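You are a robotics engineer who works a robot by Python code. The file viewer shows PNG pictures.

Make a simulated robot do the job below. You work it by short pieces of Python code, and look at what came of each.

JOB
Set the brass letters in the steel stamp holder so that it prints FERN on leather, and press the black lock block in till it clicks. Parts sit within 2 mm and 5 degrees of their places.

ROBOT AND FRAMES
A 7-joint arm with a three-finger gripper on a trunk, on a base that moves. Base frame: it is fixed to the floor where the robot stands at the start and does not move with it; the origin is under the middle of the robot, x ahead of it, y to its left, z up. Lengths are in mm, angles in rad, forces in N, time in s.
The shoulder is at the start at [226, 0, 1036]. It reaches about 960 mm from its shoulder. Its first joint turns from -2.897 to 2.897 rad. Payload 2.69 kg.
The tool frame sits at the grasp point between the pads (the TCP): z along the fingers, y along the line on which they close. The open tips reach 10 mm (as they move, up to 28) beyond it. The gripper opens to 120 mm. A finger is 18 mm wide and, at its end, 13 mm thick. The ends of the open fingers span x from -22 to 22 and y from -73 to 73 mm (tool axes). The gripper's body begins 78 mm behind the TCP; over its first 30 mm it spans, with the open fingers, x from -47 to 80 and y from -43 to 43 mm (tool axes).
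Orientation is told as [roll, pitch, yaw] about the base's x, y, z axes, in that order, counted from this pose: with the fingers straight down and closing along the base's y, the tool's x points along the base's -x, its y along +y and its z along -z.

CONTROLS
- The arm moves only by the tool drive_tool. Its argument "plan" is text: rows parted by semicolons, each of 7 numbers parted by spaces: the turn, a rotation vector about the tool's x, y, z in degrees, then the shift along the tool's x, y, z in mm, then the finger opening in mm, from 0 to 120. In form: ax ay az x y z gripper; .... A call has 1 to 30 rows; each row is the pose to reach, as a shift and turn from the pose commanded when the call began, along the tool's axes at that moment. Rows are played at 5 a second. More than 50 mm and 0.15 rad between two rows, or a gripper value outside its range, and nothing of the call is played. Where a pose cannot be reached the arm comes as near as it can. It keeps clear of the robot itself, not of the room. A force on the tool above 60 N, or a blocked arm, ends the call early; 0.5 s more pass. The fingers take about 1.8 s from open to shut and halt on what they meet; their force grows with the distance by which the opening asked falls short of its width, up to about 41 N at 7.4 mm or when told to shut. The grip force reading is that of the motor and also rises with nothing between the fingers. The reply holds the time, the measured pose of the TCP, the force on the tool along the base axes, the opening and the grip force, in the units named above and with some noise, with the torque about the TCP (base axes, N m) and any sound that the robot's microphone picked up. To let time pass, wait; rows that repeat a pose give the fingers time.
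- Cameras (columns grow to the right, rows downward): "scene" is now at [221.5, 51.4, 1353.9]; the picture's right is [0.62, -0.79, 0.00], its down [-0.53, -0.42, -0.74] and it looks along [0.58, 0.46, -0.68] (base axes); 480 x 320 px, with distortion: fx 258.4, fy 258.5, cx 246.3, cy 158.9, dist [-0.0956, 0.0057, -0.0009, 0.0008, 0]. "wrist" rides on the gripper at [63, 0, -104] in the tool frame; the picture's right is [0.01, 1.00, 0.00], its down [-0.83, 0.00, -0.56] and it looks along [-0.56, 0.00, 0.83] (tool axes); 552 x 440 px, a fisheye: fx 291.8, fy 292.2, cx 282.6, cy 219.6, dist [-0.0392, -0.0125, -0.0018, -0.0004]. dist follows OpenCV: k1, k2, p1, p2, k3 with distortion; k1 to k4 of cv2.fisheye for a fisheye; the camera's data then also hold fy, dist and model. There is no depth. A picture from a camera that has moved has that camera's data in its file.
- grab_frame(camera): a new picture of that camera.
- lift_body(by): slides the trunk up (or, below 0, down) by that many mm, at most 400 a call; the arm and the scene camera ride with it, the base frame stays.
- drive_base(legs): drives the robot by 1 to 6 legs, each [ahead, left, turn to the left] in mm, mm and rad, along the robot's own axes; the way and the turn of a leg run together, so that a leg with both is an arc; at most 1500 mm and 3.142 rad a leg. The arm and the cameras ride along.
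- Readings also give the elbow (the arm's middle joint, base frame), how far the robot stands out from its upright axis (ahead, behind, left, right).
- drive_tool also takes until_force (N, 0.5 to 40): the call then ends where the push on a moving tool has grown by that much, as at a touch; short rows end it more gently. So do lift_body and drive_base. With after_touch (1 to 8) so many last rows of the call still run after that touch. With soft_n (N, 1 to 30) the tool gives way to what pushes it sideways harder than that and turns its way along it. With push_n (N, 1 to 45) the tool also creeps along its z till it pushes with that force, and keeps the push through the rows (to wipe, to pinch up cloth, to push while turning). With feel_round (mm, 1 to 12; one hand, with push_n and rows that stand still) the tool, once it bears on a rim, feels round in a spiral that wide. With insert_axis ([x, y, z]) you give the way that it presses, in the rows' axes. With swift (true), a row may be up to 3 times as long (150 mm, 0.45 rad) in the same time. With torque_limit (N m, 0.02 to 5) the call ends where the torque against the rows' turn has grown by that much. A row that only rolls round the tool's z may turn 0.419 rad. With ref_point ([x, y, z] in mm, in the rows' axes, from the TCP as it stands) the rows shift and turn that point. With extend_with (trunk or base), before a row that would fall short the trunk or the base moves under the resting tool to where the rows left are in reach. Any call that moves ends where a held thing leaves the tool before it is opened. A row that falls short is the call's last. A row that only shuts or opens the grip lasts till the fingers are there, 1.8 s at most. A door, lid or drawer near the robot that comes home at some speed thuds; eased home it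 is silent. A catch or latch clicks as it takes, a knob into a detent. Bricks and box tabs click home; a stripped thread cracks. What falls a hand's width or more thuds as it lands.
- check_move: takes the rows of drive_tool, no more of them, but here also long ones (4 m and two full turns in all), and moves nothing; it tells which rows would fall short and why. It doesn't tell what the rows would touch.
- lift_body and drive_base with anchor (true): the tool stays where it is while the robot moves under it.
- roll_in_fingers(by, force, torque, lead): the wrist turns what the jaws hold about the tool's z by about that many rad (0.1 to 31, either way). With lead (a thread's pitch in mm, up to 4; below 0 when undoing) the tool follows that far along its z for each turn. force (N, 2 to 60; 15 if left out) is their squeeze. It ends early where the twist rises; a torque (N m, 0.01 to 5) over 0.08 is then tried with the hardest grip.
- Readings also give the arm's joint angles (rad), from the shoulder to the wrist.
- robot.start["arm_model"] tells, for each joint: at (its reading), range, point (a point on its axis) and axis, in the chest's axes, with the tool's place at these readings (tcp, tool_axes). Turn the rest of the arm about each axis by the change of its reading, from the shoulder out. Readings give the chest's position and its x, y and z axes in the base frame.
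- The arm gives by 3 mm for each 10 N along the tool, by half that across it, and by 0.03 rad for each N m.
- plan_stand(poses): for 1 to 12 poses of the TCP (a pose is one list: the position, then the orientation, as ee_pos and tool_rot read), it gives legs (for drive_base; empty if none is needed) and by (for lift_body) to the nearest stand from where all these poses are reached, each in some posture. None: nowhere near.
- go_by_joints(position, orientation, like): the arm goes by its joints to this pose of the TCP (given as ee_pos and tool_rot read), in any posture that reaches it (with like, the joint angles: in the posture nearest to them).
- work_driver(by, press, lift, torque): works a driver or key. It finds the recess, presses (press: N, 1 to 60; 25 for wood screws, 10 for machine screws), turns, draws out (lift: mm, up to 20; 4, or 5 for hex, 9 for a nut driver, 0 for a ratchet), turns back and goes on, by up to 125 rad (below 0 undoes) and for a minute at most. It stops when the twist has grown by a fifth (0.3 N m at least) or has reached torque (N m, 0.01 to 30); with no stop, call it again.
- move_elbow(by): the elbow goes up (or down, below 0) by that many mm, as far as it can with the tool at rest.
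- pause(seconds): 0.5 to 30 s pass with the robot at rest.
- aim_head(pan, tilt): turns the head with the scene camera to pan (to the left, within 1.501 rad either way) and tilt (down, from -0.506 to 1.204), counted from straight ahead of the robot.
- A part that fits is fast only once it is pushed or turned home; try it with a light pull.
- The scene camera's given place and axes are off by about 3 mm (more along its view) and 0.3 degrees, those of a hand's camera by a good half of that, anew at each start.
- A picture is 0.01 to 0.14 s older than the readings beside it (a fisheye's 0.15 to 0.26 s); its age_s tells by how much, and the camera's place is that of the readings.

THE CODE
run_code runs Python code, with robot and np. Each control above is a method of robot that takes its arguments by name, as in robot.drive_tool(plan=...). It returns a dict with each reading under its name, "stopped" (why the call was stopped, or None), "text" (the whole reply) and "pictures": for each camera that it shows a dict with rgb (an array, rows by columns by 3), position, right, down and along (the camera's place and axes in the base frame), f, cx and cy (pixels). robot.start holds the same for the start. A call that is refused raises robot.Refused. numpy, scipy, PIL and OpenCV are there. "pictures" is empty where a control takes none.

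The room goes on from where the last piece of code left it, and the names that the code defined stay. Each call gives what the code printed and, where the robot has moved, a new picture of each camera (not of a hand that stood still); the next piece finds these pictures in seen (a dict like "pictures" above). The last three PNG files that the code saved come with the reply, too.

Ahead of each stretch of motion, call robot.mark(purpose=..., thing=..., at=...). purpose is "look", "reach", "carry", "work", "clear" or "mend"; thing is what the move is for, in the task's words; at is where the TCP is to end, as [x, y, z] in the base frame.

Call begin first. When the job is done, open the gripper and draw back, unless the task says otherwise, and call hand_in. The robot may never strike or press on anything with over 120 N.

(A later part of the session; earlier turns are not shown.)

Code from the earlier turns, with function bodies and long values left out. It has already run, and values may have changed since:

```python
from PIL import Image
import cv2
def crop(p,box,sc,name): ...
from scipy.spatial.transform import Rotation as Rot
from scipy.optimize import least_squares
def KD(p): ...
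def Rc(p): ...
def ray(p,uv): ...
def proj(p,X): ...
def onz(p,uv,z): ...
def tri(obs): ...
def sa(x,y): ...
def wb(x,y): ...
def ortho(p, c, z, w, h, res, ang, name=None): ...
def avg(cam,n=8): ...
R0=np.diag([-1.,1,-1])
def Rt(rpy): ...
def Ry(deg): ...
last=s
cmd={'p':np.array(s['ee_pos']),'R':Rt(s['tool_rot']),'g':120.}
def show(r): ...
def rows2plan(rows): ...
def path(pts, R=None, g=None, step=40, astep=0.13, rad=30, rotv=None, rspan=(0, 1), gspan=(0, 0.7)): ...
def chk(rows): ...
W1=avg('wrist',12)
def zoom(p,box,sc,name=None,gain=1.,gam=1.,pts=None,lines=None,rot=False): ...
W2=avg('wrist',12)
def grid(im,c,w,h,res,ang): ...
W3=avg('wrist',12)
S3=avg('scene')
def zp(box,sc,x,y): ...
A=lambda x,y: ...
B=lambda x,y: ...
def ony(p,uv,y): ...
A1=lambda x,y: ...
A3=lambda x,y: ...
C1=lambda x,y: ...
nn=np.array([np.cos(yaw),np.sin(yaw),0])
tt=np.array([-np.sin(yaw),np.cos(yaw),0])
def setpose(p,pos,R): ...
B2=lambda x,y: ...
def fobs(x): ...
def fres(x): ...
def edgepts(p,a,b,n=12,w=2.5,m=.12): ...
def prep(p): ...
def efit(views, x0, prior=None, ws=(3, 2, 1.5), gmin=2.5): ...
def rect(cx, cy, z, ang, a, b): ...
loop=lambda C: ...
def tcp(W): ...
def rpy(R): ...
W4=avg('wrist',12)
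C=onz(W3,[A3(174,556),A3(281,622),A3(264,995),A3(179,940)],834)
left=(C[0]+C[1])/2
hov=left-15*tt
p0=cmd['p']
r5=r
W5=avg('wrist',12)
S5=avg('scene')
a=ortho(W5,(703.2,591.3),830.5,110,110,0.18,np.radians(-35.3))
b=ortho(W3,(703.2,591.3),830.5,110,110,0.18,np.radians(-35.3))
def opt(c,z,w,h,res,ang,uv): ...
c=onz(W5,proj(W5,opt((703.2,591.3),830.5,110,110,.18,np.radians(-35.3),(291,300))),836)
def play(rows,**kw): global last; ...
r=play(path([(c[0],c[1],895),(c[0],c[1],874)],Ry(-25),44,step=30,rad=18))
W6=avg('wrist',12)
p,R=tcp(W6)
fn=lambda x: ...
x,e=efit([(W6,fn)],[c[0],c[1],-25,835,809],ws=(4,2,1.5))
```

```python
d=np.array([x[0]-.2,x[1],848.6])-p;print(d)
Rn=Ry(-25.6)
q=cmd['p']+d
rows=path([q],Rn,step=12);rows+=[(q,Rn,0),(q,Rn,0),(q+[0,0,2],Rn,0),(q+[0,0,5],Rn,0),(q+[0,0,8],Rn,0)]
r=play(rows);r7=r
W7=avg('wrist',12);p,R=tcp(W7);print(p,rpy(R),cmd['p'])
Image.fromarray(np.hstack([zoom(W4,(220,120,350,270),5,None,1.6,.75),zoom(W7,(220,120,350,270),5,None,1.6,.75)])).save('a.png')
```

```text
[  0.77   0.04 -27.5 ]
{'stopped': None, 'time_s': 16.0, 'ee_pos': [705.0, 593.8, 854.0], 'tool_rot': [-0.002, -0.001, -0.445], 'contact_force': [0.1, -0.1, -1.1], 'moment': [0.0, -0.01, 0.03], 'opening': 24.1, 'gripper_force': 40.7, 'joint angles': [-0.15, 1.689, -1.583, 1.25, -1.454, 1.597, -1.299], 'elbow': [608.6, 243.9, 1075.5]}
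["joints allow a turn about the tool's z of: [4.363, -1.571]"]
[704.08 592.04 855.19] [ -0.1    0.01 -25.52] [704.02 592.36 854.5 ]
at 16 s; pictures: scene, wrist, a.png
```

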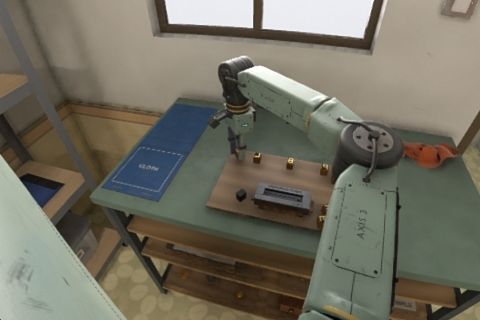

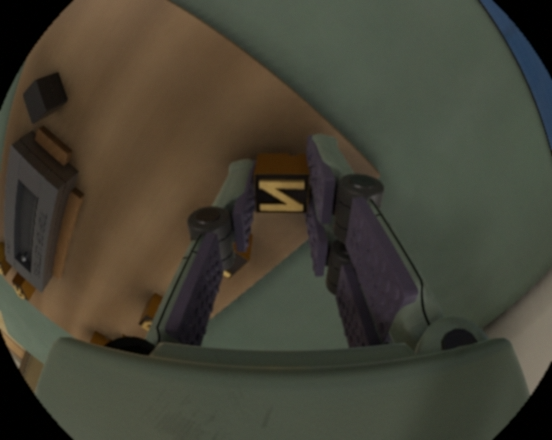

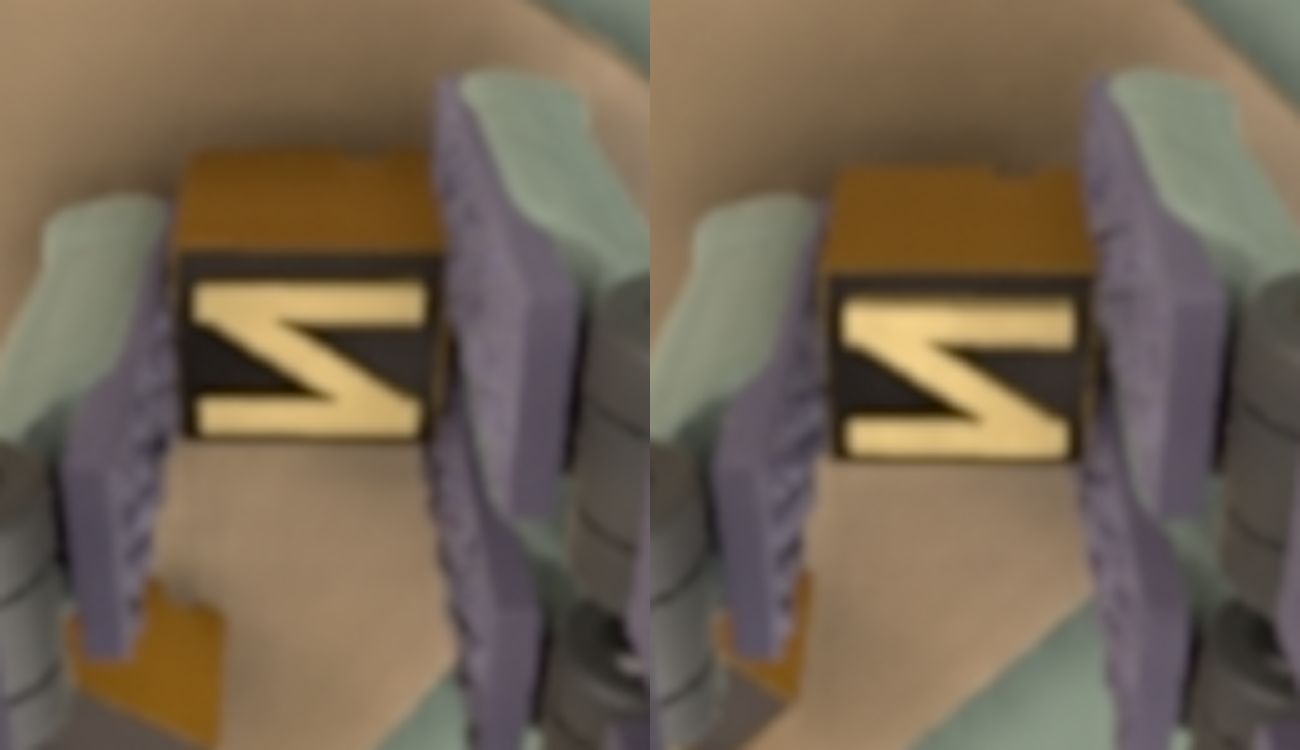

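```python
C=onz(W3,[A3(174,556),A3(281,622),A3(264,995),A3(179,940)],835.5)
left=(C[0]+C[1])/2;hov=left-15*tt;hov[2]=881;print(hov)
robot.mark(purpose='carry',thing='brass letter N',at=list(hov))
p0=cmd['p']
r=play(path([[p0[0],p0[1],888],hov+[0,0,7]+.1*(p0-hov)*[1,1,0],hov],Ry(-67.3),rad=25,rspan=(.1,.92),step=25));r8=r
W8=avg('wrist',12);S8=avg('scene');p,R=tcp(W8);print(p,rpy(R),cmd['p'])
zoom(W8,(190,80,380,330),5,'a.png',1.9,.8);
```

```text
[627.81 428.58 881.  ]
{'stopped': None, 'time_s': 18.9, 'ee_pos': [630.3, 430.1, 881.3], 'tool_rot': [0.0, -0.001, -1.176], 'contact_force': [0.2, 0.1, -0.8], 'moment': [-0.03, -0.01, 0.0], 'opening': 24.1, 'gripper_force': 40.6, 'joint angles': [0.351, 1.784, -1.503, 1.936, -1.346, 1.559, -0.377], 'elbow': [603.4, 70.5, 1113.7]}
["joints allow a turn about the tool's z of: [3.491, -2.618]"]
[628.16 428.31 881.29] [ -0.21  -0.08 -67.39] [627.81 428.58 881.  ]
at 19 s; pictures: scene, wrist, a.png
```

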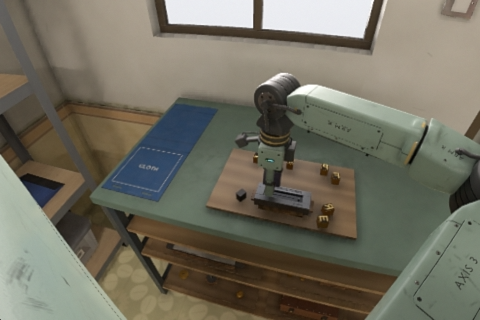

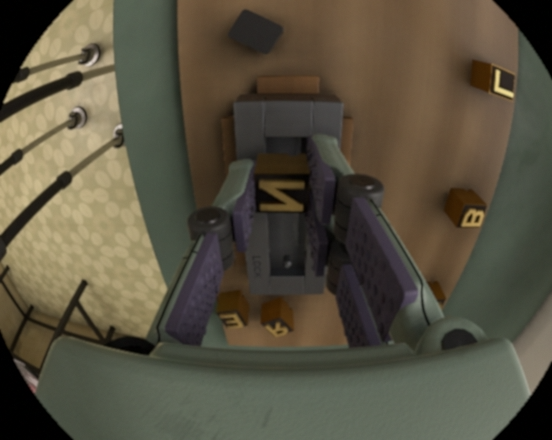

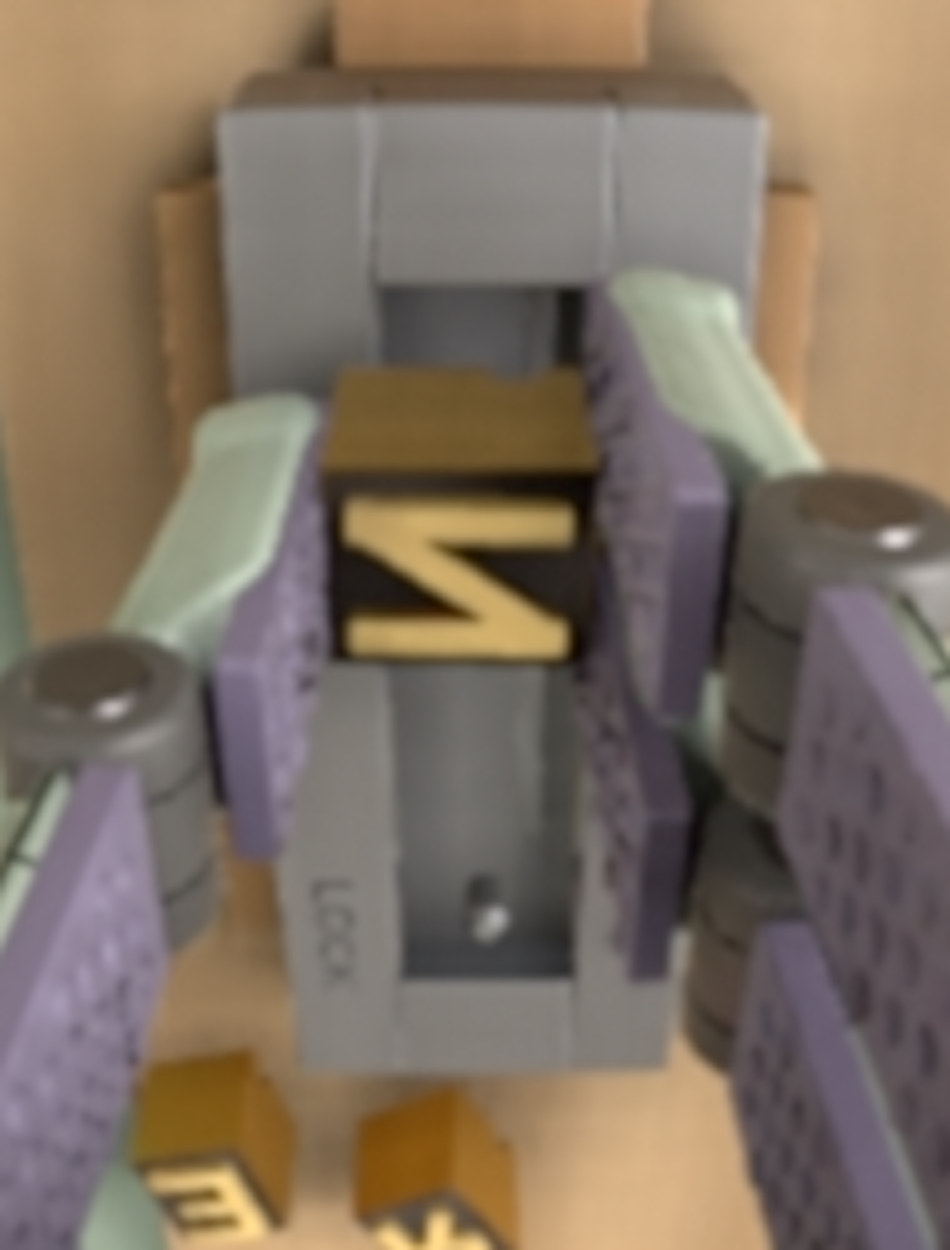

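```python
def hp(x,u,v,dz=0):
    a=np.radians(x[2]);return np.array([x[0]+u*np.cos(a)-v*np.sin(a),x[1]+u*np.sin(a)+v*np.cos(a),x[3]+dz])
def hseg(x,D,spec):
    L,Wd,l,w=np.array(D)/2;o=[]
    for k,a,b in spec:
        if k=='oN':o.append((hp(x,a,-Wd),hp(x,b,-Wd)))
        if k=='oF':o.append((hp(x,a,Wd),hp(x,b,Wd)))
        if k=='oL':o.append((hp(x,-L,a),hp(x,-L,b)))
        if k=='oR':o.append((hp(x,L,a),hp(x,L,b)))
        if k=='sN':o.append((hp(x,a,-w),hp(x,b,-w)))
        if k=='sF':o.append((hp(x,a,w),hp(x,b,w)))
        if k=='sL':o.append((hp(x,-l,a),hp(x,-l,b)))
        if k=='sR':o.append((hp(x,l,a),hp(x,l,b)))
    return o
full=[('oN',-70,70),('oF',-70,70),('oL',-27,27),('oR',-27,27),('sN',-50,50),('sF',-50,50),('sL',-12,12),('sR',-12,12)]
sp8=[('oN',-70,-40),('oN',30,70),('oF',-70,-52),('oF',54,70),('oL',-27,27),('oR',-27,27),('sN',-51,-43),('sN',0,50),('sF',12,50),('sL',-12,8),('sR',-12,12)]
x,e=efit([(W8,lambda x:hseg(x[:4],x[4:8],sp8)),(W1,lambda x:hseg(x[8:12],x[4:8],full))],[645,396,-67.3,835.5,142,56.5,102.5,24.8,647.5,397,-67.2,834],prior=lambda x:[(x[3]-835.5)/.05],ws=(4,2.5,1.5,1.5));print(x,e)
xH=x[:4].copy();DH=x[4:8].copy();xH1=x[8:12].copy()
# held letter in W7 (clean background), in tool frame
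def lt(W,x):
    p,R=tcp(W);T=rect(x[0],x[1],-x[3],x[2],20,24);B_=rect(x[0],x[1],-x[4],x[2],20,24)
    f=lambda q:p+R@(R0@q);T=[f(q) for q in T];B_=[f(q) for q in B_]
    return [(T[0],T[1]),(B_[0],B_[0]*.45+B_[1]*.55),(T[0],B_[0]),(T[1],B_[1])]
for W in(W4,W7,W8):
    xl,e=efit([(W,lambda x:lt(W,x))],[1 if W is not W4 else -.6,0,-.5,13,38.6]);print(xl,e)
zoom(W8,(220,85,360,305),6,'a.png',1.9,.8,lines=hseg(xH,DH,sp8)+lt(W8,xl));
def inH(X,xH):
    a=np.radians(xH[2]);d=np.array(X)-[xH[0],xH[1],xH[3]];return np.array([d[0]*np.cos(a)+d[1]*np.sin(a),-d[0]*np.sin(a)+d[1]*np.cos(a),d[2]])
for a,b in lt(W8,xl)[2:]:print(inH(a,xH),inH(b,xH))
```

```text
[645.05 397.58 -66.87 835.5  141.55  57.35 101.99  24.93 647.35 396.73 -66.84 834.99] [(12, -0.01), (12, -0.14), (12, -0.2), (10, 0.08), (12, -0.03), (12, -0.45), (12, 0.27), (12, 0.03), (9, -0.1), (12, 0.01), (12, 0.25), (12, 0.06), (12, -0.01), (12, 0.05), (12, 0.15), (12, -0.19), (12, 0.22), (12, 0.01), (12, -0.21)]
[-2.22 -0.   -0.07 10.04 36.39] [(12, 0.03), (12, 0.02), (10, 0.0), (12, -0.02)]
[-0.93 -0.04  0.3   8.45 34.12] [(12, -0.0), (12, -0.0), (10, 0.21), (10, -0.01)]
[-1.2   0.06 -0.07  8.72 33.14] [(12, -0.0), (12, -0.02), (7, 0.01), (11, -0.02)]
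[-46.21 -15.32  37.1 ] [-46.18 -15.41  12.68]
[-45.96   8.68  37.01] [-45.93   8.59  12.59]
at 19 s; pictures: a.png
```

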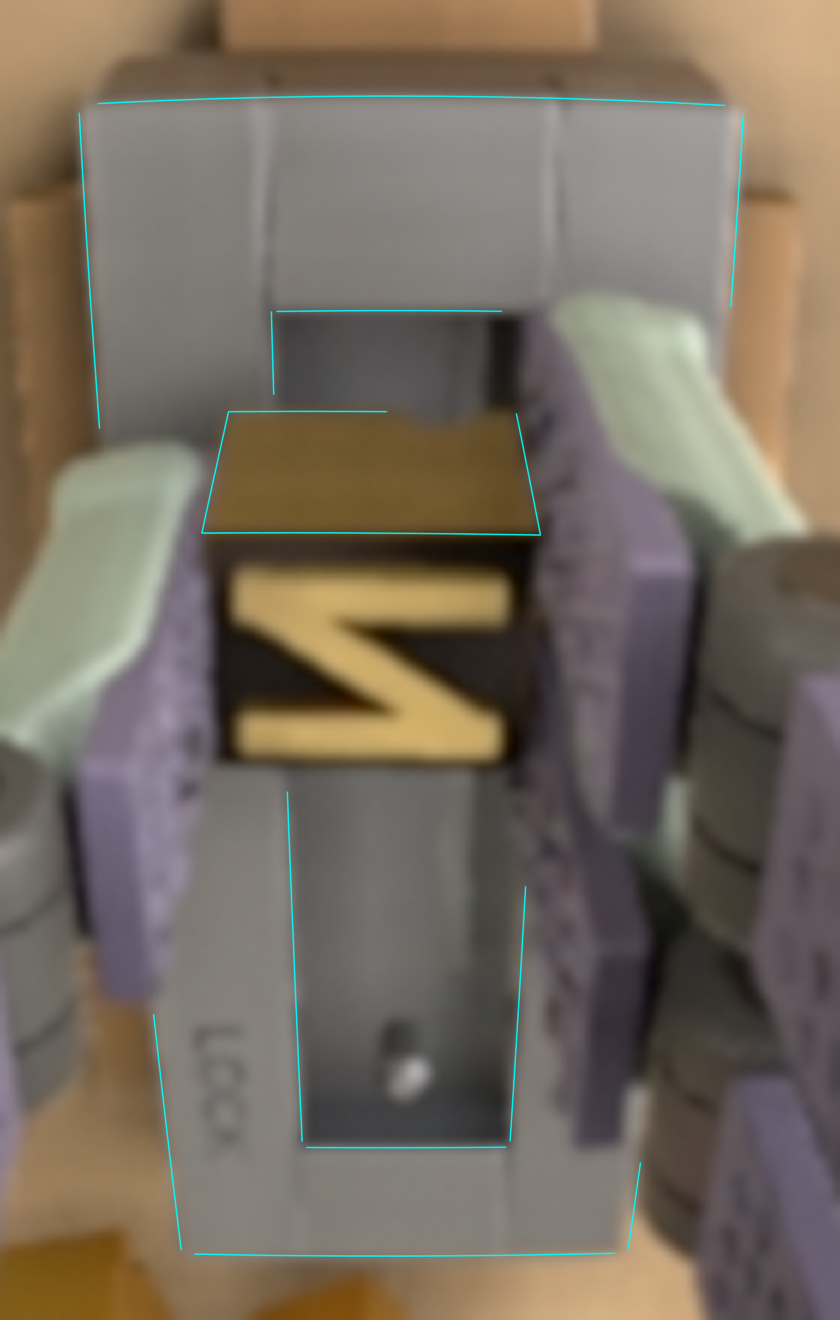

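```python
ha=np.radians(xH[2]);U=np.array([np.cos(ha),np.sin(ha),0]);V=np.array([-U[1],U[0],0]);Z=np.array([0,0,1.])
def fitH(W,x0,spec):
    return efit([(W,lambda x:hseg(x,DH,spec))],x0,ws=(4,2.5,1.5,1.5))
def report(W,spec,x0l):
    xh,e=fitH(W,xH,spec);print('H',xh,e)
    xl,e=efit([(W,lambda x:lt(W,x))],x0l);print('L',xl,e)
    S=lt(W,xl);print('top',inH((S[2][0]+S[3][0])/2,xh),'foot',inH((S[2][1]+S[3][1])/2,xh),'dyaw',rpy(tcp(W)[1])[2]+xl[2]-xh[2],'tcp',tcp(W)[0],rpy(tcp(W)[1]),'inH',inH(tcp(W)[0],xh),'cmd',cmd['p'])
    zoom(W,(210,75,360,325),5,'a.png',1.9,.8,lines=hseg(xh,DH,spec)+S)
    return xh,xl
q=cmd['p']+3.4*V-1.5*U-7*Z
robot.mark(purpose='carry',thing='brass letter N',at=list(q-3.4*U-15*Z))
r=play(path([q],Ry(-66.85),step=5));r9=r
W9=avg('wrist',12)
sp9=[('oN',-70,-45),('oN',30,62),('oF',-70,-58),('oF',58,70),('oL',-27,27),('oR',-24,24),('sN',-5,50),('sF',12,50),('sL',-12,8),('sR',-12,12)]
xh,xl=report(W9,sp9,xl)
```

```text
{'stopped': None, 'time_s': 19.7, 'ee_pos': [631.6, 432.8, 873.7], 'tool_rot': [-0.004, -0.002, -1.163], 'contact_force': [0.3, -0.4, -1.2], 'moment': [-0.01, -0.01, -0.03], 'opening': 24.1, 'gripper_force': 41.0, 'joint angles': [0.34, 1.775, -1.517, 1.929, -1.36, 1.552, -0.387], 'elbow': [602.5, 72.7, 1110.8]}
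["joints allow a turn about the tool's z of: [3.491, -2.618]"]
H [644.7  398.13 -66.93 834.31] [(12, 0.04), (12, -0.1), (12, -0.14), (12, -0.61), (12, 0.11), (12, -0.6), (12, 0.58), (12, 0.29), (12, -0.07), (12, 0.16)]
L [-1.01  0.14  0.03  9.04 34.13] [(12, -0.0), (12, -0.0), (8, -0.04), (9, -0.1)]
top [-47.72  -0.66  30.41] foot [-47.65  -0.74   5.32] dyaw 0.19776543824710302 tcp [629.63 431.64 873.79] [ -0.17  -0.17 -66.77] inH [-36.74  -0.74  39.49] cmd [630.34 431.3  874.  ]
at 20 s; pictures: scene, wrist, a.png
```

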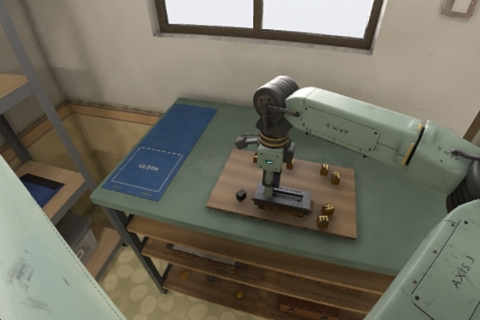

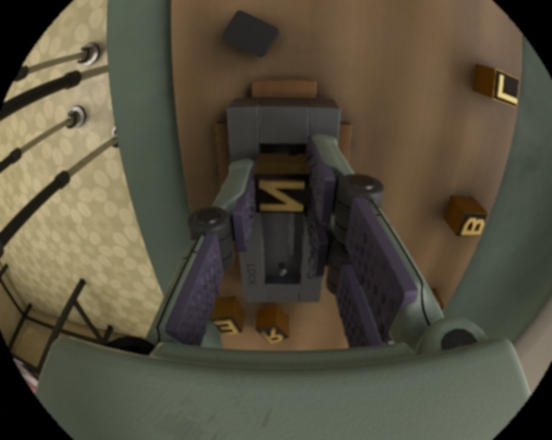

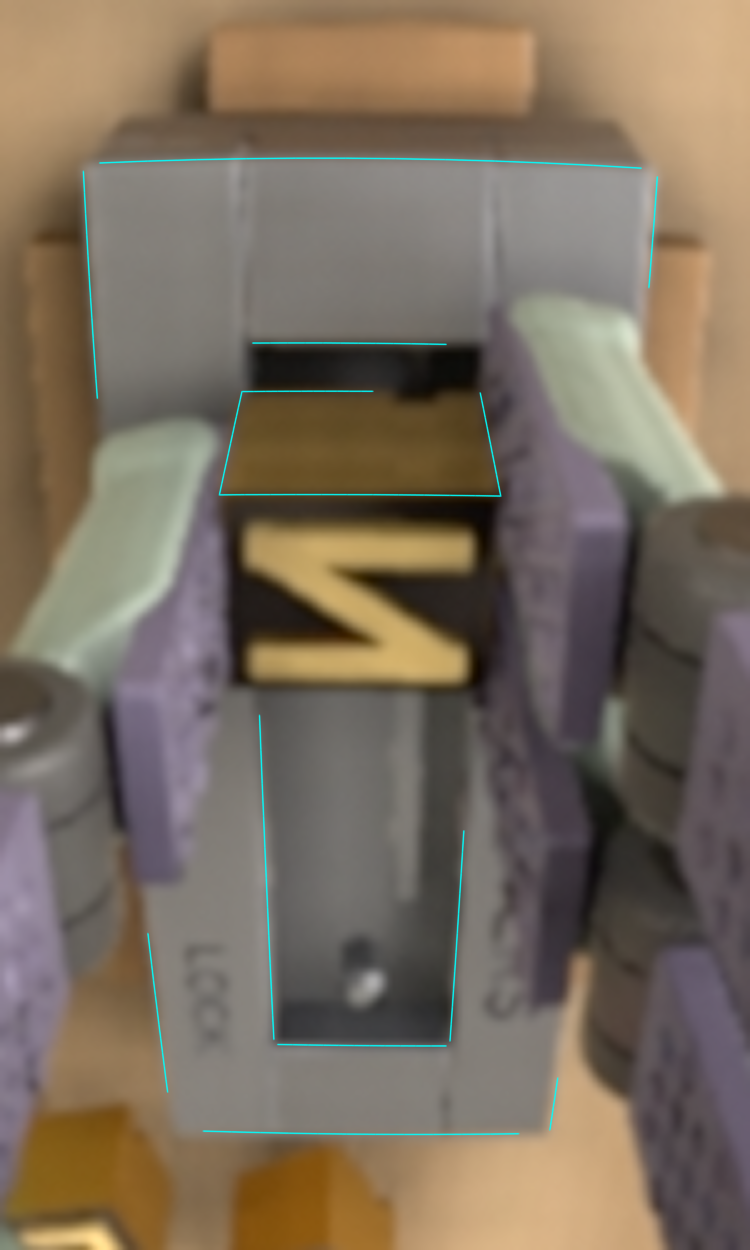

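```python
q=cmd['p']+.6*V;Rn=Ry(-66.95);zs=cmd['p'][2]
rows=[(q-Z*k,Rn,0) for k in(1,3,5,7,9,11,13,15,16.5,18)]
r=play(rows,until_force=6);r10=r
W10=avg('wrist',12)
sp10=[('oN',-70,-48),('oN',30,62),('oF',-70,-61),('oF',58,70),('oL',-27,27),('oR',-24,24),('sN',-10,50),('sF',12,50),('sR',-12,12)]
xh,xl=report(W10,sp10,xl)
```

```text
{'stopped': "stopped in row 8: the force on the tool changed by as much as was asked; the commanded pose now lies on the row's line, as far along as the tool got", 'time_s': 21.7, 'ee_pos': [632.6, 431.7, 866.6], 'tool_rot': [-0.002, 0.0, -1.165], 'contact_force': [-0.2, -0.9, 0.0], 'moment': [0.06, 0.01, 0.02], 'opening': 24.1, 'gripper_force': 40.6, 'joint angles': [0.342, 1.766, -1.531, 1.93, -1.374, 1.541, -0.387], 'elbow': [604.8, 75.5, 1104.4]}
["joints allow a turn about the tool's z of: [3.491, -2.618]", "stopped in row 8: the force on the tool changed by as much as was asked; the commanded pose now lies on the row's line, as far along as the tool got"]
H [644.34 397.35 -67.05 836.84] [(12, 0.08), (12, 0.01), (12, -0.16), (12, -0.9), (12, 0.11), (12, -0.51), (12, 0.34), (12, 0.25), (12, 0.04)]
L [-3.51 -0.2   1.47  3.07 27.53] [(12, 0.01), (12, -0.04), (9, -0.17), (11, 0.0)]
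top [-49.44  -0.2   27.54] foot [-49.42  -0.23   3.08] dyaw 1.663383700102898 tcp [630.61 430.57 867.46] [ -0.07  -0.06 -66.86] inH [-35.94   0.3   30.62] cmd [631.3 431.1 866.6]
at 22 s; pictures: scene, wrist, a.png
```

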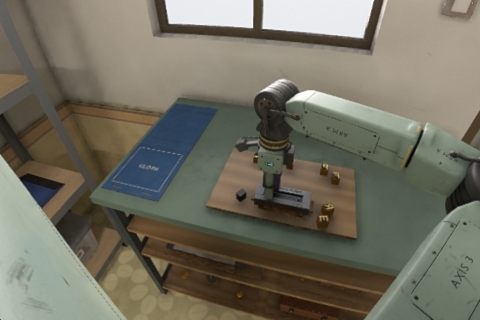

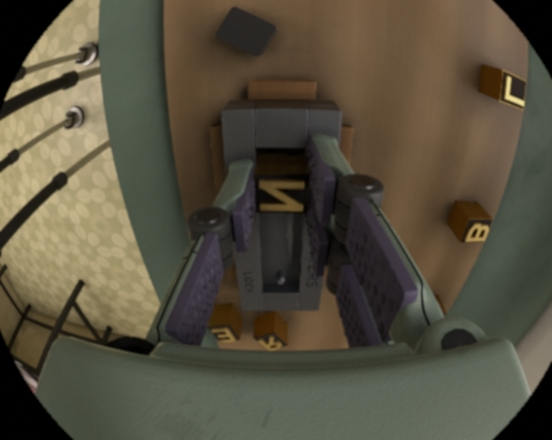

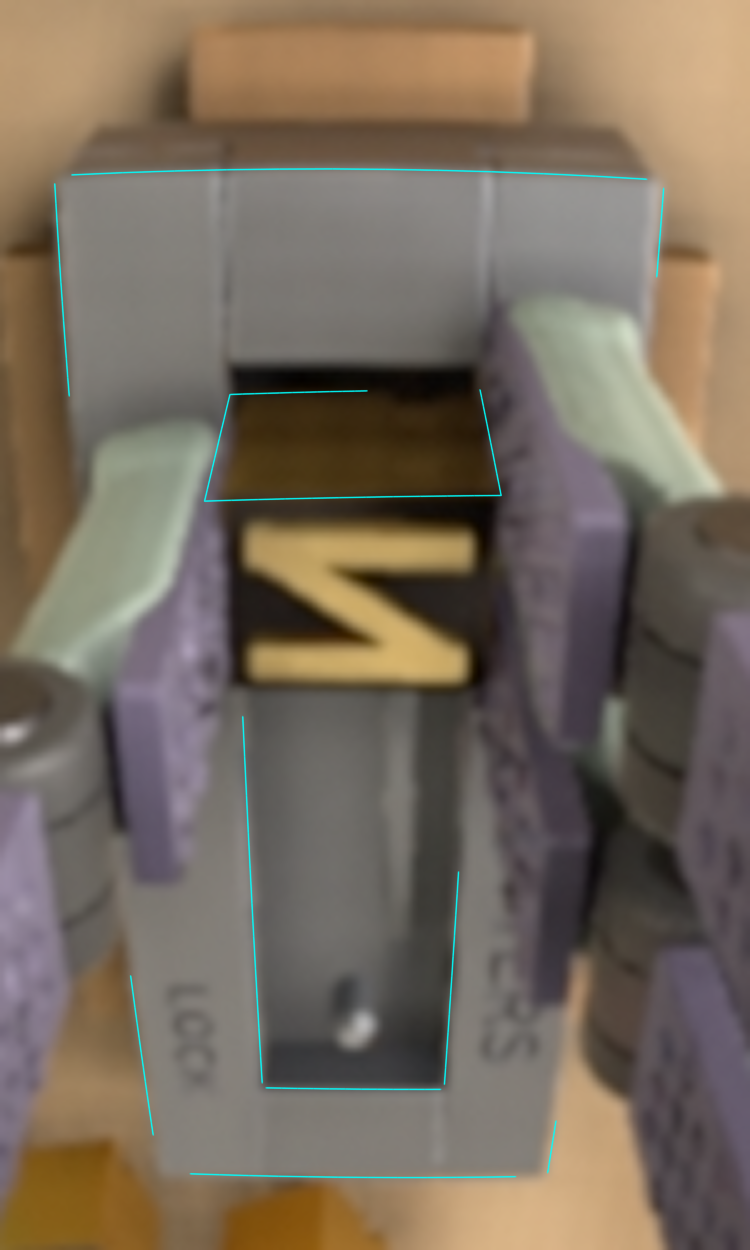

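```python
def gripmask(W):
    f=cv2.GaussianBlur(W['f32'],(0,0),1);r_,g_,b_=f[...,0],f[...,1],f[...,2]
    m=np.zeros(r_.shape,np.uint8);m[332:]=1
    yy,xx=np.mgrid[:440,:552];m[np.hypot(xx-282.6,yy-219.6)>283]=1;m[:4]=1;m[:,:4]=1;m[:,-4:]=1
    g=W['g']
    if g>100:
        P=[[(160,175),(125,178),(55,235),(60,290),(100,350),(145,350),(122,280),(162,215)],[(412,150),(440,150),(525,210),(520,270),(485,350),(410,350),(430,300),(396,235)]]
    else:
        k=(g-24)/20.4
        P=[[(258-18*k,154),(226-20*k,157),(207-25*k,203),(183-28*k,212),(140-10*k,345),(210-18*k,345),(252-22*k,255)],[(304+19*k,130),(342+20*k,132),(360+25*k,170),(388+28*k,178),(450,345),(340+14*k,345),(305+22*k,275)]]
    for p_ in P: cv2.fillPoly(m,[np.array(p_,np.int32)],1)
    return m
for W,g in((W1,120),(W2,120),(W3,44.4),(W4,24),(W5,17),(W6,44.4),(W7,24),(W8,24),(W9,24),(W10,24)):W['g']=g;W['m']=gripmask(W);prep(W)
# world model in the holder frame (top at z=0): G=[L,W,l,w,Hh,bu0,bu1,bv0,bv1]
def model(G):
    L,Wd,l,w=np.array(G[:4])/2;h=-G[4];u0,u1,v0,v1=G[5:9];S={}
    for n,C in(('o',[(-L,-Wd,0),(-L,Wd,0),(L,Wd,0),(L,-Wd,0)]),('s',[(-l,-w,0),(-l,w,0),(l,w,0),(l,-w,0)]),('b',[(u0,v0,h),(u0,v1,h),(u1,v1,h),(u1,v0,h)])):
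        for k,(a,b) in zip('LFRN',loop([np.array(c,float) for c in C])):S[n+k]=(a,b)
    S['fF']=(np.array([-L,Wd,h]),np.array([-L+12,Wd,h]));S['fL1']=(np.array([-L,Wd,h]),np.array([-L,Wd-8,h]));S['fL2']=(np.array([-L,-Wd,h]),np.array([-L,-Wd+7,h]))
    return S
def camH(W,xh,d=np.zeros(6)):
    Rz=Rot.from_euler('z',-xh[2],degrees=True).as_matrix()
    return setpose(W,inH(W['position'],xh)+d[:3],Rot.from_rotvec(d[3:]/1000).as_matrix()@Rz@Rc(W))
print([inH(onz(W1,q,810),xH1) for q in[(95,50),(518,68),(142,272)]],inH(onz(W6,(357,139),810),xH))
def meas(c,S,w,skip=()):
    M={}
    for k,(a,b) in S.items():
        if k in skip or (k[0]=='f' and c['position'][1]<50):continue
        n=40 if k[0]=='b' else 5 if k[0]=='f' else 24 if k[1] in'NF' else 12
        uv=proj(c,np.linspace(a,b,20))
        E=[e for e in edgepts(c,a,b,n=n,w=w,m=.04 if k[0]!='f' else .2) if e[3]>3 and 0<=e[1][0]<551 and 0<=e[1][1]<439 and not c['m'][int(e[1][1]),int(e[1][0])]]
        if E:M[k]=[np.array([e[i] for e in E]) for i in range(3)]
    return M
def mres(c,S,M): return {k:np.sum((proj(c,S[k][0]+m[0][:,None]*(S[k][1]-S[k][0]))-m[1])*m[2],1) for k,m in M.items()}
```

```text
[array([188.88, -65.13, -24.99]), array([-192.86,  -66.1 ,  -24.99]), array([194.82, 177.18, -24.99])] [-193.77  157.98  -25.5 ]
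at 22 s; pictures: none, as the robot has not moved
```

```python
print(inH(onz(W3,(371.3,144.6),810),xH),inH(onz(W5,(444,85),810),xH))
Vs=[(W1,xH1),(W3,xH),(W5,xH),(W6,xH),(W7,xH),(W8,xH),(W9,xH),(W10,xH)]
G=np.r_[DH,25.5,-192.9,189,-65.5,177];D=np.zeros((len(Vs),6))
for w in(6,4,2.5,1.5):
    Ms=[]
    for (W,xh_),d in zip(Vs,D):
        c=camH(W,xh_,d);Ms.append(meas(c,model(G),w if w<3 else w,skip=() if w<3 else('sL','sR','sN','sF','fF','fL1','fL2') ))
    def res(x):
        G=x[:9];D=x[9:].reshape(-1,6);S=model(G);o=[]
        for (W,xh_),d,M in zip(Vs,D,Ms):o+=[v/.3 for v in mres(camH(W,xh_,d),S,M).values()]
        m=D[1:].mean(0)
        o+=[((D[1:]-m)/[.8,.8,.8,2.5,2.5,2.5]).ravel(),m/[5,5,5,6,6,6],(D[0]-m)/[5,5,1,4,4,6]]
        return np.concatenate(o)
    x=least_squares(res,np.r_[G,D.ravel()],loss='soft_l1',max_nfev=25).x;G=x[:9];D=x[9:].reshape(-1,6)
print(G);print(D)
for (W,xh_),d,M in zip(Vs,D,Ms):
    c=camH(W,xh_,d);print(tcp(c)[0],rpy(tcp(c)[1]),{k:(len(v),round(float(np.median(v)),2)) for k,v in mres(c,model(G),M).items()})
Image.fromarray(np.vstack([np.hstack([zoom(camH(*Vs[i],D[i]),(0,0,552,350),1.4,None,1.5,.8,lines=model(G).values()) for i in r_]) for r_ in((0,2),(4,7))])).save('a.png')
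```

```text
[-191.35  175.05  -25.5 ] [-190.7  176.1  -25.5]
[  139.76    56.3  14184.47  1033.81    25.65  -189.99   189.27   -64.94   174.93]
[[ 0.86  0.14 -3.42  2.92  5.13  3.45]
 [ 2.78  0.94 -2.11  0.68  3.1   6.09]
 [ 3.81 -0.7  -2.15  4.68  6.99  6.9 ]
 [ 2.31 -0.01 -3.78  4.11  3.03 -1.15]
 [ 1.13  0.06 -4.9   2.05  3.23  1.76]
 [ 1.37 -0.71 -2.45  4.67  0.2   2.54]
 [ 2.19 -0.34 -1.47  2.27  0.27  1.29]
 [ 1.39  0.04 -3.86  2.72 -1.03  3.35]]
[33.64 24.52 85.09] [ 0.5  -0.09 89.58] {'oL': (12, -0.2), 'oF': (22, 0.08), 'oR': (12, -0.26), 'oN': (24, 0.02), 'bL': (22, 0.09), 'bF': (30, -0.06), 'bR': (25, 0.1), 'bN': (40, 0.0)}
[-154.4   130.71   40.7 ] [-0.02 -0.01 31.99] {'oL': (12, 0.15), 'oF': (23, -0.01), 'oR': (12, 0.4), 'oN': (23, 0.08), 'bL': (34, -0.01), 'bF': (20, -0.07), 'bR': (15, -0.09), 'bN': (30, -0.1), 'fF': (4, 0.3), 'fL1': (5, 0.11), 'fL2': (5, -0.2)}
[-105.07   75.66   65.09] [ 0.36  0.33 16.5 ] {'oL': (12, 0.06), 'oF': (4, 0.22), 'oR': (7, 0.31), 'oN': (24, 0.12), 'bL': (27, -0.01), 'bF': (14, 0.01), 'bR': (3, -0.08), 'bN': (34, -0.01), 'fF': (2, -0.46), 'fL1': (5, -0.18), 'fL2': (5, -0.09)}
[-153.47  130.08   36.84] [ 0.2  -0.02 41.8 ] {'oL': (12, 0.1), 'oF': (23, 0.0), 'oR': (12, 0.44), 'oN': (23, 0.08), 'bL': (21, -0.06), 'bF': (15, -0.02), 'bR': (26, -0.05), 'bN': (22, -0.13), 'fF': (4, 0.06), 'fL1': (5, 0.11), 'fL2': (5, -0.21)}
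[-154.92  131.03   14.72] [ 0.11  0.07 41.45] {'oL': (12, 0.2), 'oF': (23, -0.09), 'oR': (12, 0.47), 'oN': (14, -0.03), 'bL': (23, -0.09), 'bF': (9, 0.12), 'bR': (15, -0.18), 'fF': (3, -0.1), 'fL1': (5, -0.0), 'fL2': (5, -0.16)}
[-33.55  -3.52  43.32] [ 0.06 -0.07 -0.37] {'oL': (12, -0.01), 'oF': (2, -0.04), 'oR': (10, -0.03), 'oN': (9, -0.04), 'bF': (27, -0.01), 'bN': (17, 0.02)}
[-35.22  -0.82  36.81] [-0.04 -0.16  0.18] {'oL': (12, 0.0), 'oF': (2, 0.02), 'oR': (12, -0.04), 'oN': (8, -0.05), 'bF': (27, 0.08), 'bN': (16, 0.01)}
[-34.51   0.22  28.17] [ 0.08 -0.12  0.21] {'oL': (12, -0.02), 'oF': (2, -0.5), 'oR': (12, -0.08), 'oN': (8, -0.09), 'bF': (24, 0.03), 'bN': (15, 0.01)}
at 22 s; pictures: a.png
```

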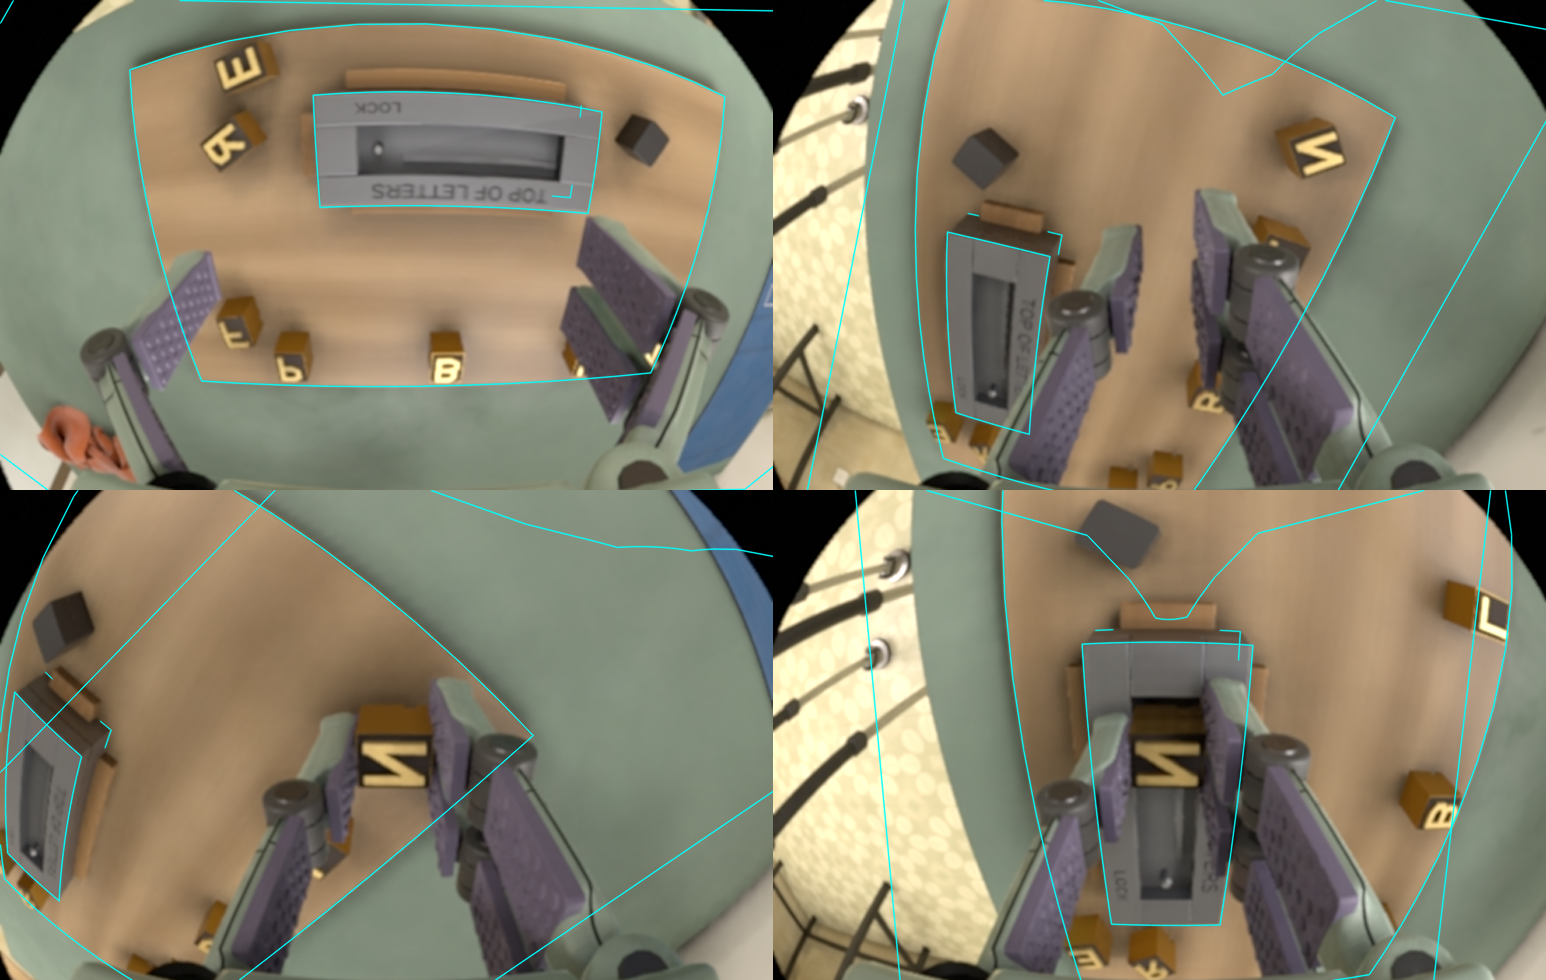

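```python
G[2:4]=100.7,24.6
for w in(2.5,1.5):
    Ms=[meas(camH(W,xh_,d),model(G),w) for (W,xh_),d in zip(Vs,D)]
    x=least_squares(lambda x:np.r_[res(x),(x[6]-x[5]-379.8)/.1,(x[8]-x[7]-239.9)/.1],np.r_[G,D.ravel()],loss='cauchy',max_nfev=25).x;G=x[:9];D=x[9:].reshape(-1,6)
print(G);Dm=D[1:].mean(0);print(Dm)
def loc(W,g,d0=None,skip=(),verbose=True):
    W['g']=g;W['m']=gripmask(W);prep(W);d=Dm.copy() if d0 is None else d0;S=model(G)
    if g<30: W['m'][148:220,250:315]=1
    for w in(5,3,2,1.5):
        M=meas(camH(W,xH,d),S,w,skip)
        d=least_squares(lambda d:np.concatenate([v/.3 for v in mres(camH(W,xH,d),S,M).values()]+[(d-Dm)/[1.5,1.5,1.5,3,3,3]]),d,loss='cauchy' if w<3 else 'soft_l1').x
    c=camH(W,xH,d)
    if verbose:print('TCP in holder',tcp(c)[0],rpy(tcp(c)[1]),'d',d,{k:(len(v),round(float(np.median(v)),2)) for k,v in mres(c,S,M).items()})
    return c
c4=loc(W4,24);c6=loc(W6,44.4);c3=loc(W3,44.4);c7=loc(W7,24);c8=loc(W8,24);c9=loc(W9,24);c10=loc(W10,24);c1=camH(W1,xH1,D[0])
zb=-G[4]
fb=lambda x:(lambda T,B_:[(T[0],T[1]),(B_[0],B_[0]*.45+B_[1]*.55),(T[0],B_[0]),(T[1],B_[1])])(rect(x[0],x[1],zb+x[3],x[2],20,x[4]),rect(x[0],x[1],zb,x[2],20,x[4]))
for c in(c3,c4,c6):
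    p,R=tcp(c);x,e=efit([(c,fb)],[p[0]-1,p[1],rpy(R)[2],25.5,24],ws=(4,2,1.5));print(x,e,R.T@(np.r_[x[:2],zb]-p))
Z10=lambda x,y:zp((210,75),5,x,y)
print('foot',[onz(c10,Z10(361,391),z) for z in(-4,-6,-8)],'end',onz(c10,Z10(355,366),0))
print('floor end',[onz(c10,Z10(310,1040),z) for z in(-8,-10)],'rib',onz(c10,[Z10(387,900),Z10(413,900),Z10(400,938)],-8))
```

```text
[ 139.43   56.35  100.09   24.51   25.61 -189.94  189.3   -64.94  174.99]
[ 2.26 -0.25 -2.89  3.65  2.21  2.84]
TCP in holder [-154.43  130.73    9.64] [ 0.2   0.03 32.1 ] d [ 1.98  1.01 -3.23 -1.62  4.62  0.16] {'oL': (12, 0.1), 'oF': (23, -0.1), 'oR': (12, 0.35), 'oN': (24, -0.15), 'sL': (12, -0.3), 'sF': (24, 0.0), 'sR': (12, -0.35), 'sN': (24, -0.0), 'bL': (32, 0.01), 'bF': (12, -0.07), 'bR': (4, -0.7), 'bN': (22, -0.05), 'fF': (4, 0.36), 'fL1': (5, -0.1), 'fL2': (5, -0.2)}
TCP in holder [-153.48  130.04   37.  ] [ 0.21 -0.02 41.82] d [ 2.35 -0.09 -3.62  4.19  3.2  -0.72] {'oL': (12, 0.1), 'oF': (23, -0.1), 'oR': (12, 0.6), 'oN': (24, 0.1), 'sL': (12, -0.2), 'sF': (24, 0.05), 'sR': (12, -0.1), 'sN': (24, 0.0), 'bL': (21, -0.01), 'bF': (15, -0.02), 'bR': (26, -0.0), 'bN': (22, -0.1), 'fF': (3, -0.1), 'fL1': (5, -0.0), 'fL2': (5, -0.2)}
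TCP in holder [-154.4   130.66   40.82] [-0.01 -0.02 32.02] d [ 2.8   0.83 -1.99  0.94  3.09  6.57] {'oL': (12, 0.16), 'oF': (23, -0.1), 'oR': (12, 0.59), 'oN': (23, 0.1), 'sL': (12, -0.19), 'sF': (24, 0.15), 'sR': (12, -0.21), 'sN': (24, -0.0), 'bL': (34, 0.01), 'bF': (20, -0.04), 'bR': (15, -0.11), 'bN': (30, -0.06), 'fF': (4, 0.2), 'fL1': (5, -0.0), 'fL2': (5, -0.09)}
TCP in holder [-154.89  131.01   14.79] [ 0.1   0.06 41.46] d [ 1.13  0.02 -4.84  2.1   2.88  1.99] {'oL': (12, 0.2), 'oF': (23, -0.11), 'oR': (12, 0.64), 'oN': (14, 0.0), 'sL': (12, -0.2), 'sF': (24, 0.29), 'sR': (12, -0.16), 'sN': (24, 0.0), 'bL': (23, -0.02), 'bF': (9, 0.09), 'bR': (15, -0.11), 'fF': (3, -0.11), 'fL1': (5, -0.1), 'fL2': (5, -0.09)}
TCP in holder [-33.29  -3.67  43.34] [ 0.12 -0.07 -0.4 ] d [ 1.62 -0.93 -2.43  5.72  0.18  1.98] {'oL': (12, -0.15), 'oF': (2, -0.22), 'oR': (10, 0.39), 'oN': (9, 0.09), 'sL': (10, 0.19), 'sF': (4, -0.19), 'sR': (12, -0.11), 'sN': (12, -0.3), 'bF': (27, 0.01), 'bN': (17, 0.01)}
TCP in holder [-34.99  -0.91  36.9 ] [-0.01 -0.14  0.11] d [ 2.45 -0.4  -1.36  2.69  0.5   0.11] {'oL': (12, -0.2), 'oF': (2, -0.06), 'oR': (12, 0.35), 'oN': (8, 0.15), 'sL': (11, 0.1), 'sF': (13, 0.0), 'sR': (12, -0.2), 'sN': (13, -0.41), 'bF': (26, 0.06), 'bN': (16, 0.1)}
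TCP in holder [-34.2    0.03  28.08] [ 0.18 -0.1   0.18] d [ 1.73 -0.29 -3.93  4.35 -0.71  2.88] {'oL': (12, -0.26), 'oF': (2, -0.77), 'oR': (12, 0.16), 'oN': (8, 0.11), 'sL': (11, 0.4), 'sF': (14, -0.1), 'sR': (12, -0.1), 'sN': (14, -0.11), 'bF': (26, 0.03), 'bN': (15, -0.01)}
[-157.14  130.23   33.11   33.97   23.79] [(12, 0.0), (12, 0.0), (10, -0.06), (12, 0.06)] [ 2.57  1.1  66.43]
[-156.74  129.37   32.29   32.75   23.77] [(12, -0.01), (12, 0.01), (10, 0.06), (12, 0.05)] [ 2.66 -0.05 35.25]
[-154.22  130.38   41.73   25.51   23.88] [(12, -0.0), (12, 0.0), (12, -0.0), (12, 0.0)] [ 0.35  0.52 62.61]
foot [array([-45.92,   0.28,  -4.  ]), array([-45.16,   0.29,  -6.  ]), array([-44.4 ,   0.29,  -8.  ])] end [-50.01  -0.32   0.  ]
floor end [array([48.83, -6.09, -8.  ]), array([ 50.92,  -6.18, -10.  ])] rib [[23.1   4.05 -8.  ]
 [23.09  7.34 -8.  ]
 [29.59  5.85 -8.  ]]
at 22 s; pictures: none, as the robot has not moved
```

```python
q=cmd['p']+1.0*Z;Rn=cmd['R']
robot.mark(purpose='carry',thing='brass letter N',at=list(q-4.8*U))
rows=[(q-U*k,Rn,0) for k in(0.5,2,3.2,4,4.6,5.1,5.6,6.1,6.5,6.5)]
r=play(rows,until_force=3);r11=r
W11=avg('wrist',12);c11=loc(W11,24)
zoom(W11,(220,90,345,240),8,'a.png',2.2,.75);
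```

```text
{'stopped': "stopped in row 8: the force on the tool changed by as much as was asked; the commanded pose now lies on the row's line, as far along as the tool got", 'time_s': 23.9, 'ee_pos': [629.7, 437.1, 866.7], 'tool_rot': [-0.004, -0.002, -1.163], 'contact_force': [-0.7, -1.1, -0.2], 'moment': [-0.02, 0.01, 0.03], 'opening': 24.1, 'gripper_force': 41.0, 'joint angles': [0.328, 1.766, -1.532, 1.925, -1.372, 1.541, -0.38], 'elbow': [604.6, 75.0, 1108.6]}
["joints allow a turn about the tool's z of: [3.491, -2.618]", "stopped in row 8: the force on the tool changed by as much as was asked; the commanded pose now lies on the row's line, as far along as the tool got"]
TCP in holder [-39.16   0.08  28.14] [ 0.11 -0.16  0.22] d [ 0.09 -2.07 -3.33  4.41 -2.09  2.1 ] {'oL': (12, -0.09), 'oF': (3, -1.2), 'oR': (12, 0.19), 'oN': (8, 0.1), 'sF': (15, 0.0), 'sR': (12, -0.11), 'sN': (15, -0.2), 'bF': (26, 0.01), 'bN': (15, 0.0)}
at 24 s; pictures: scene, wrist, a.png
```

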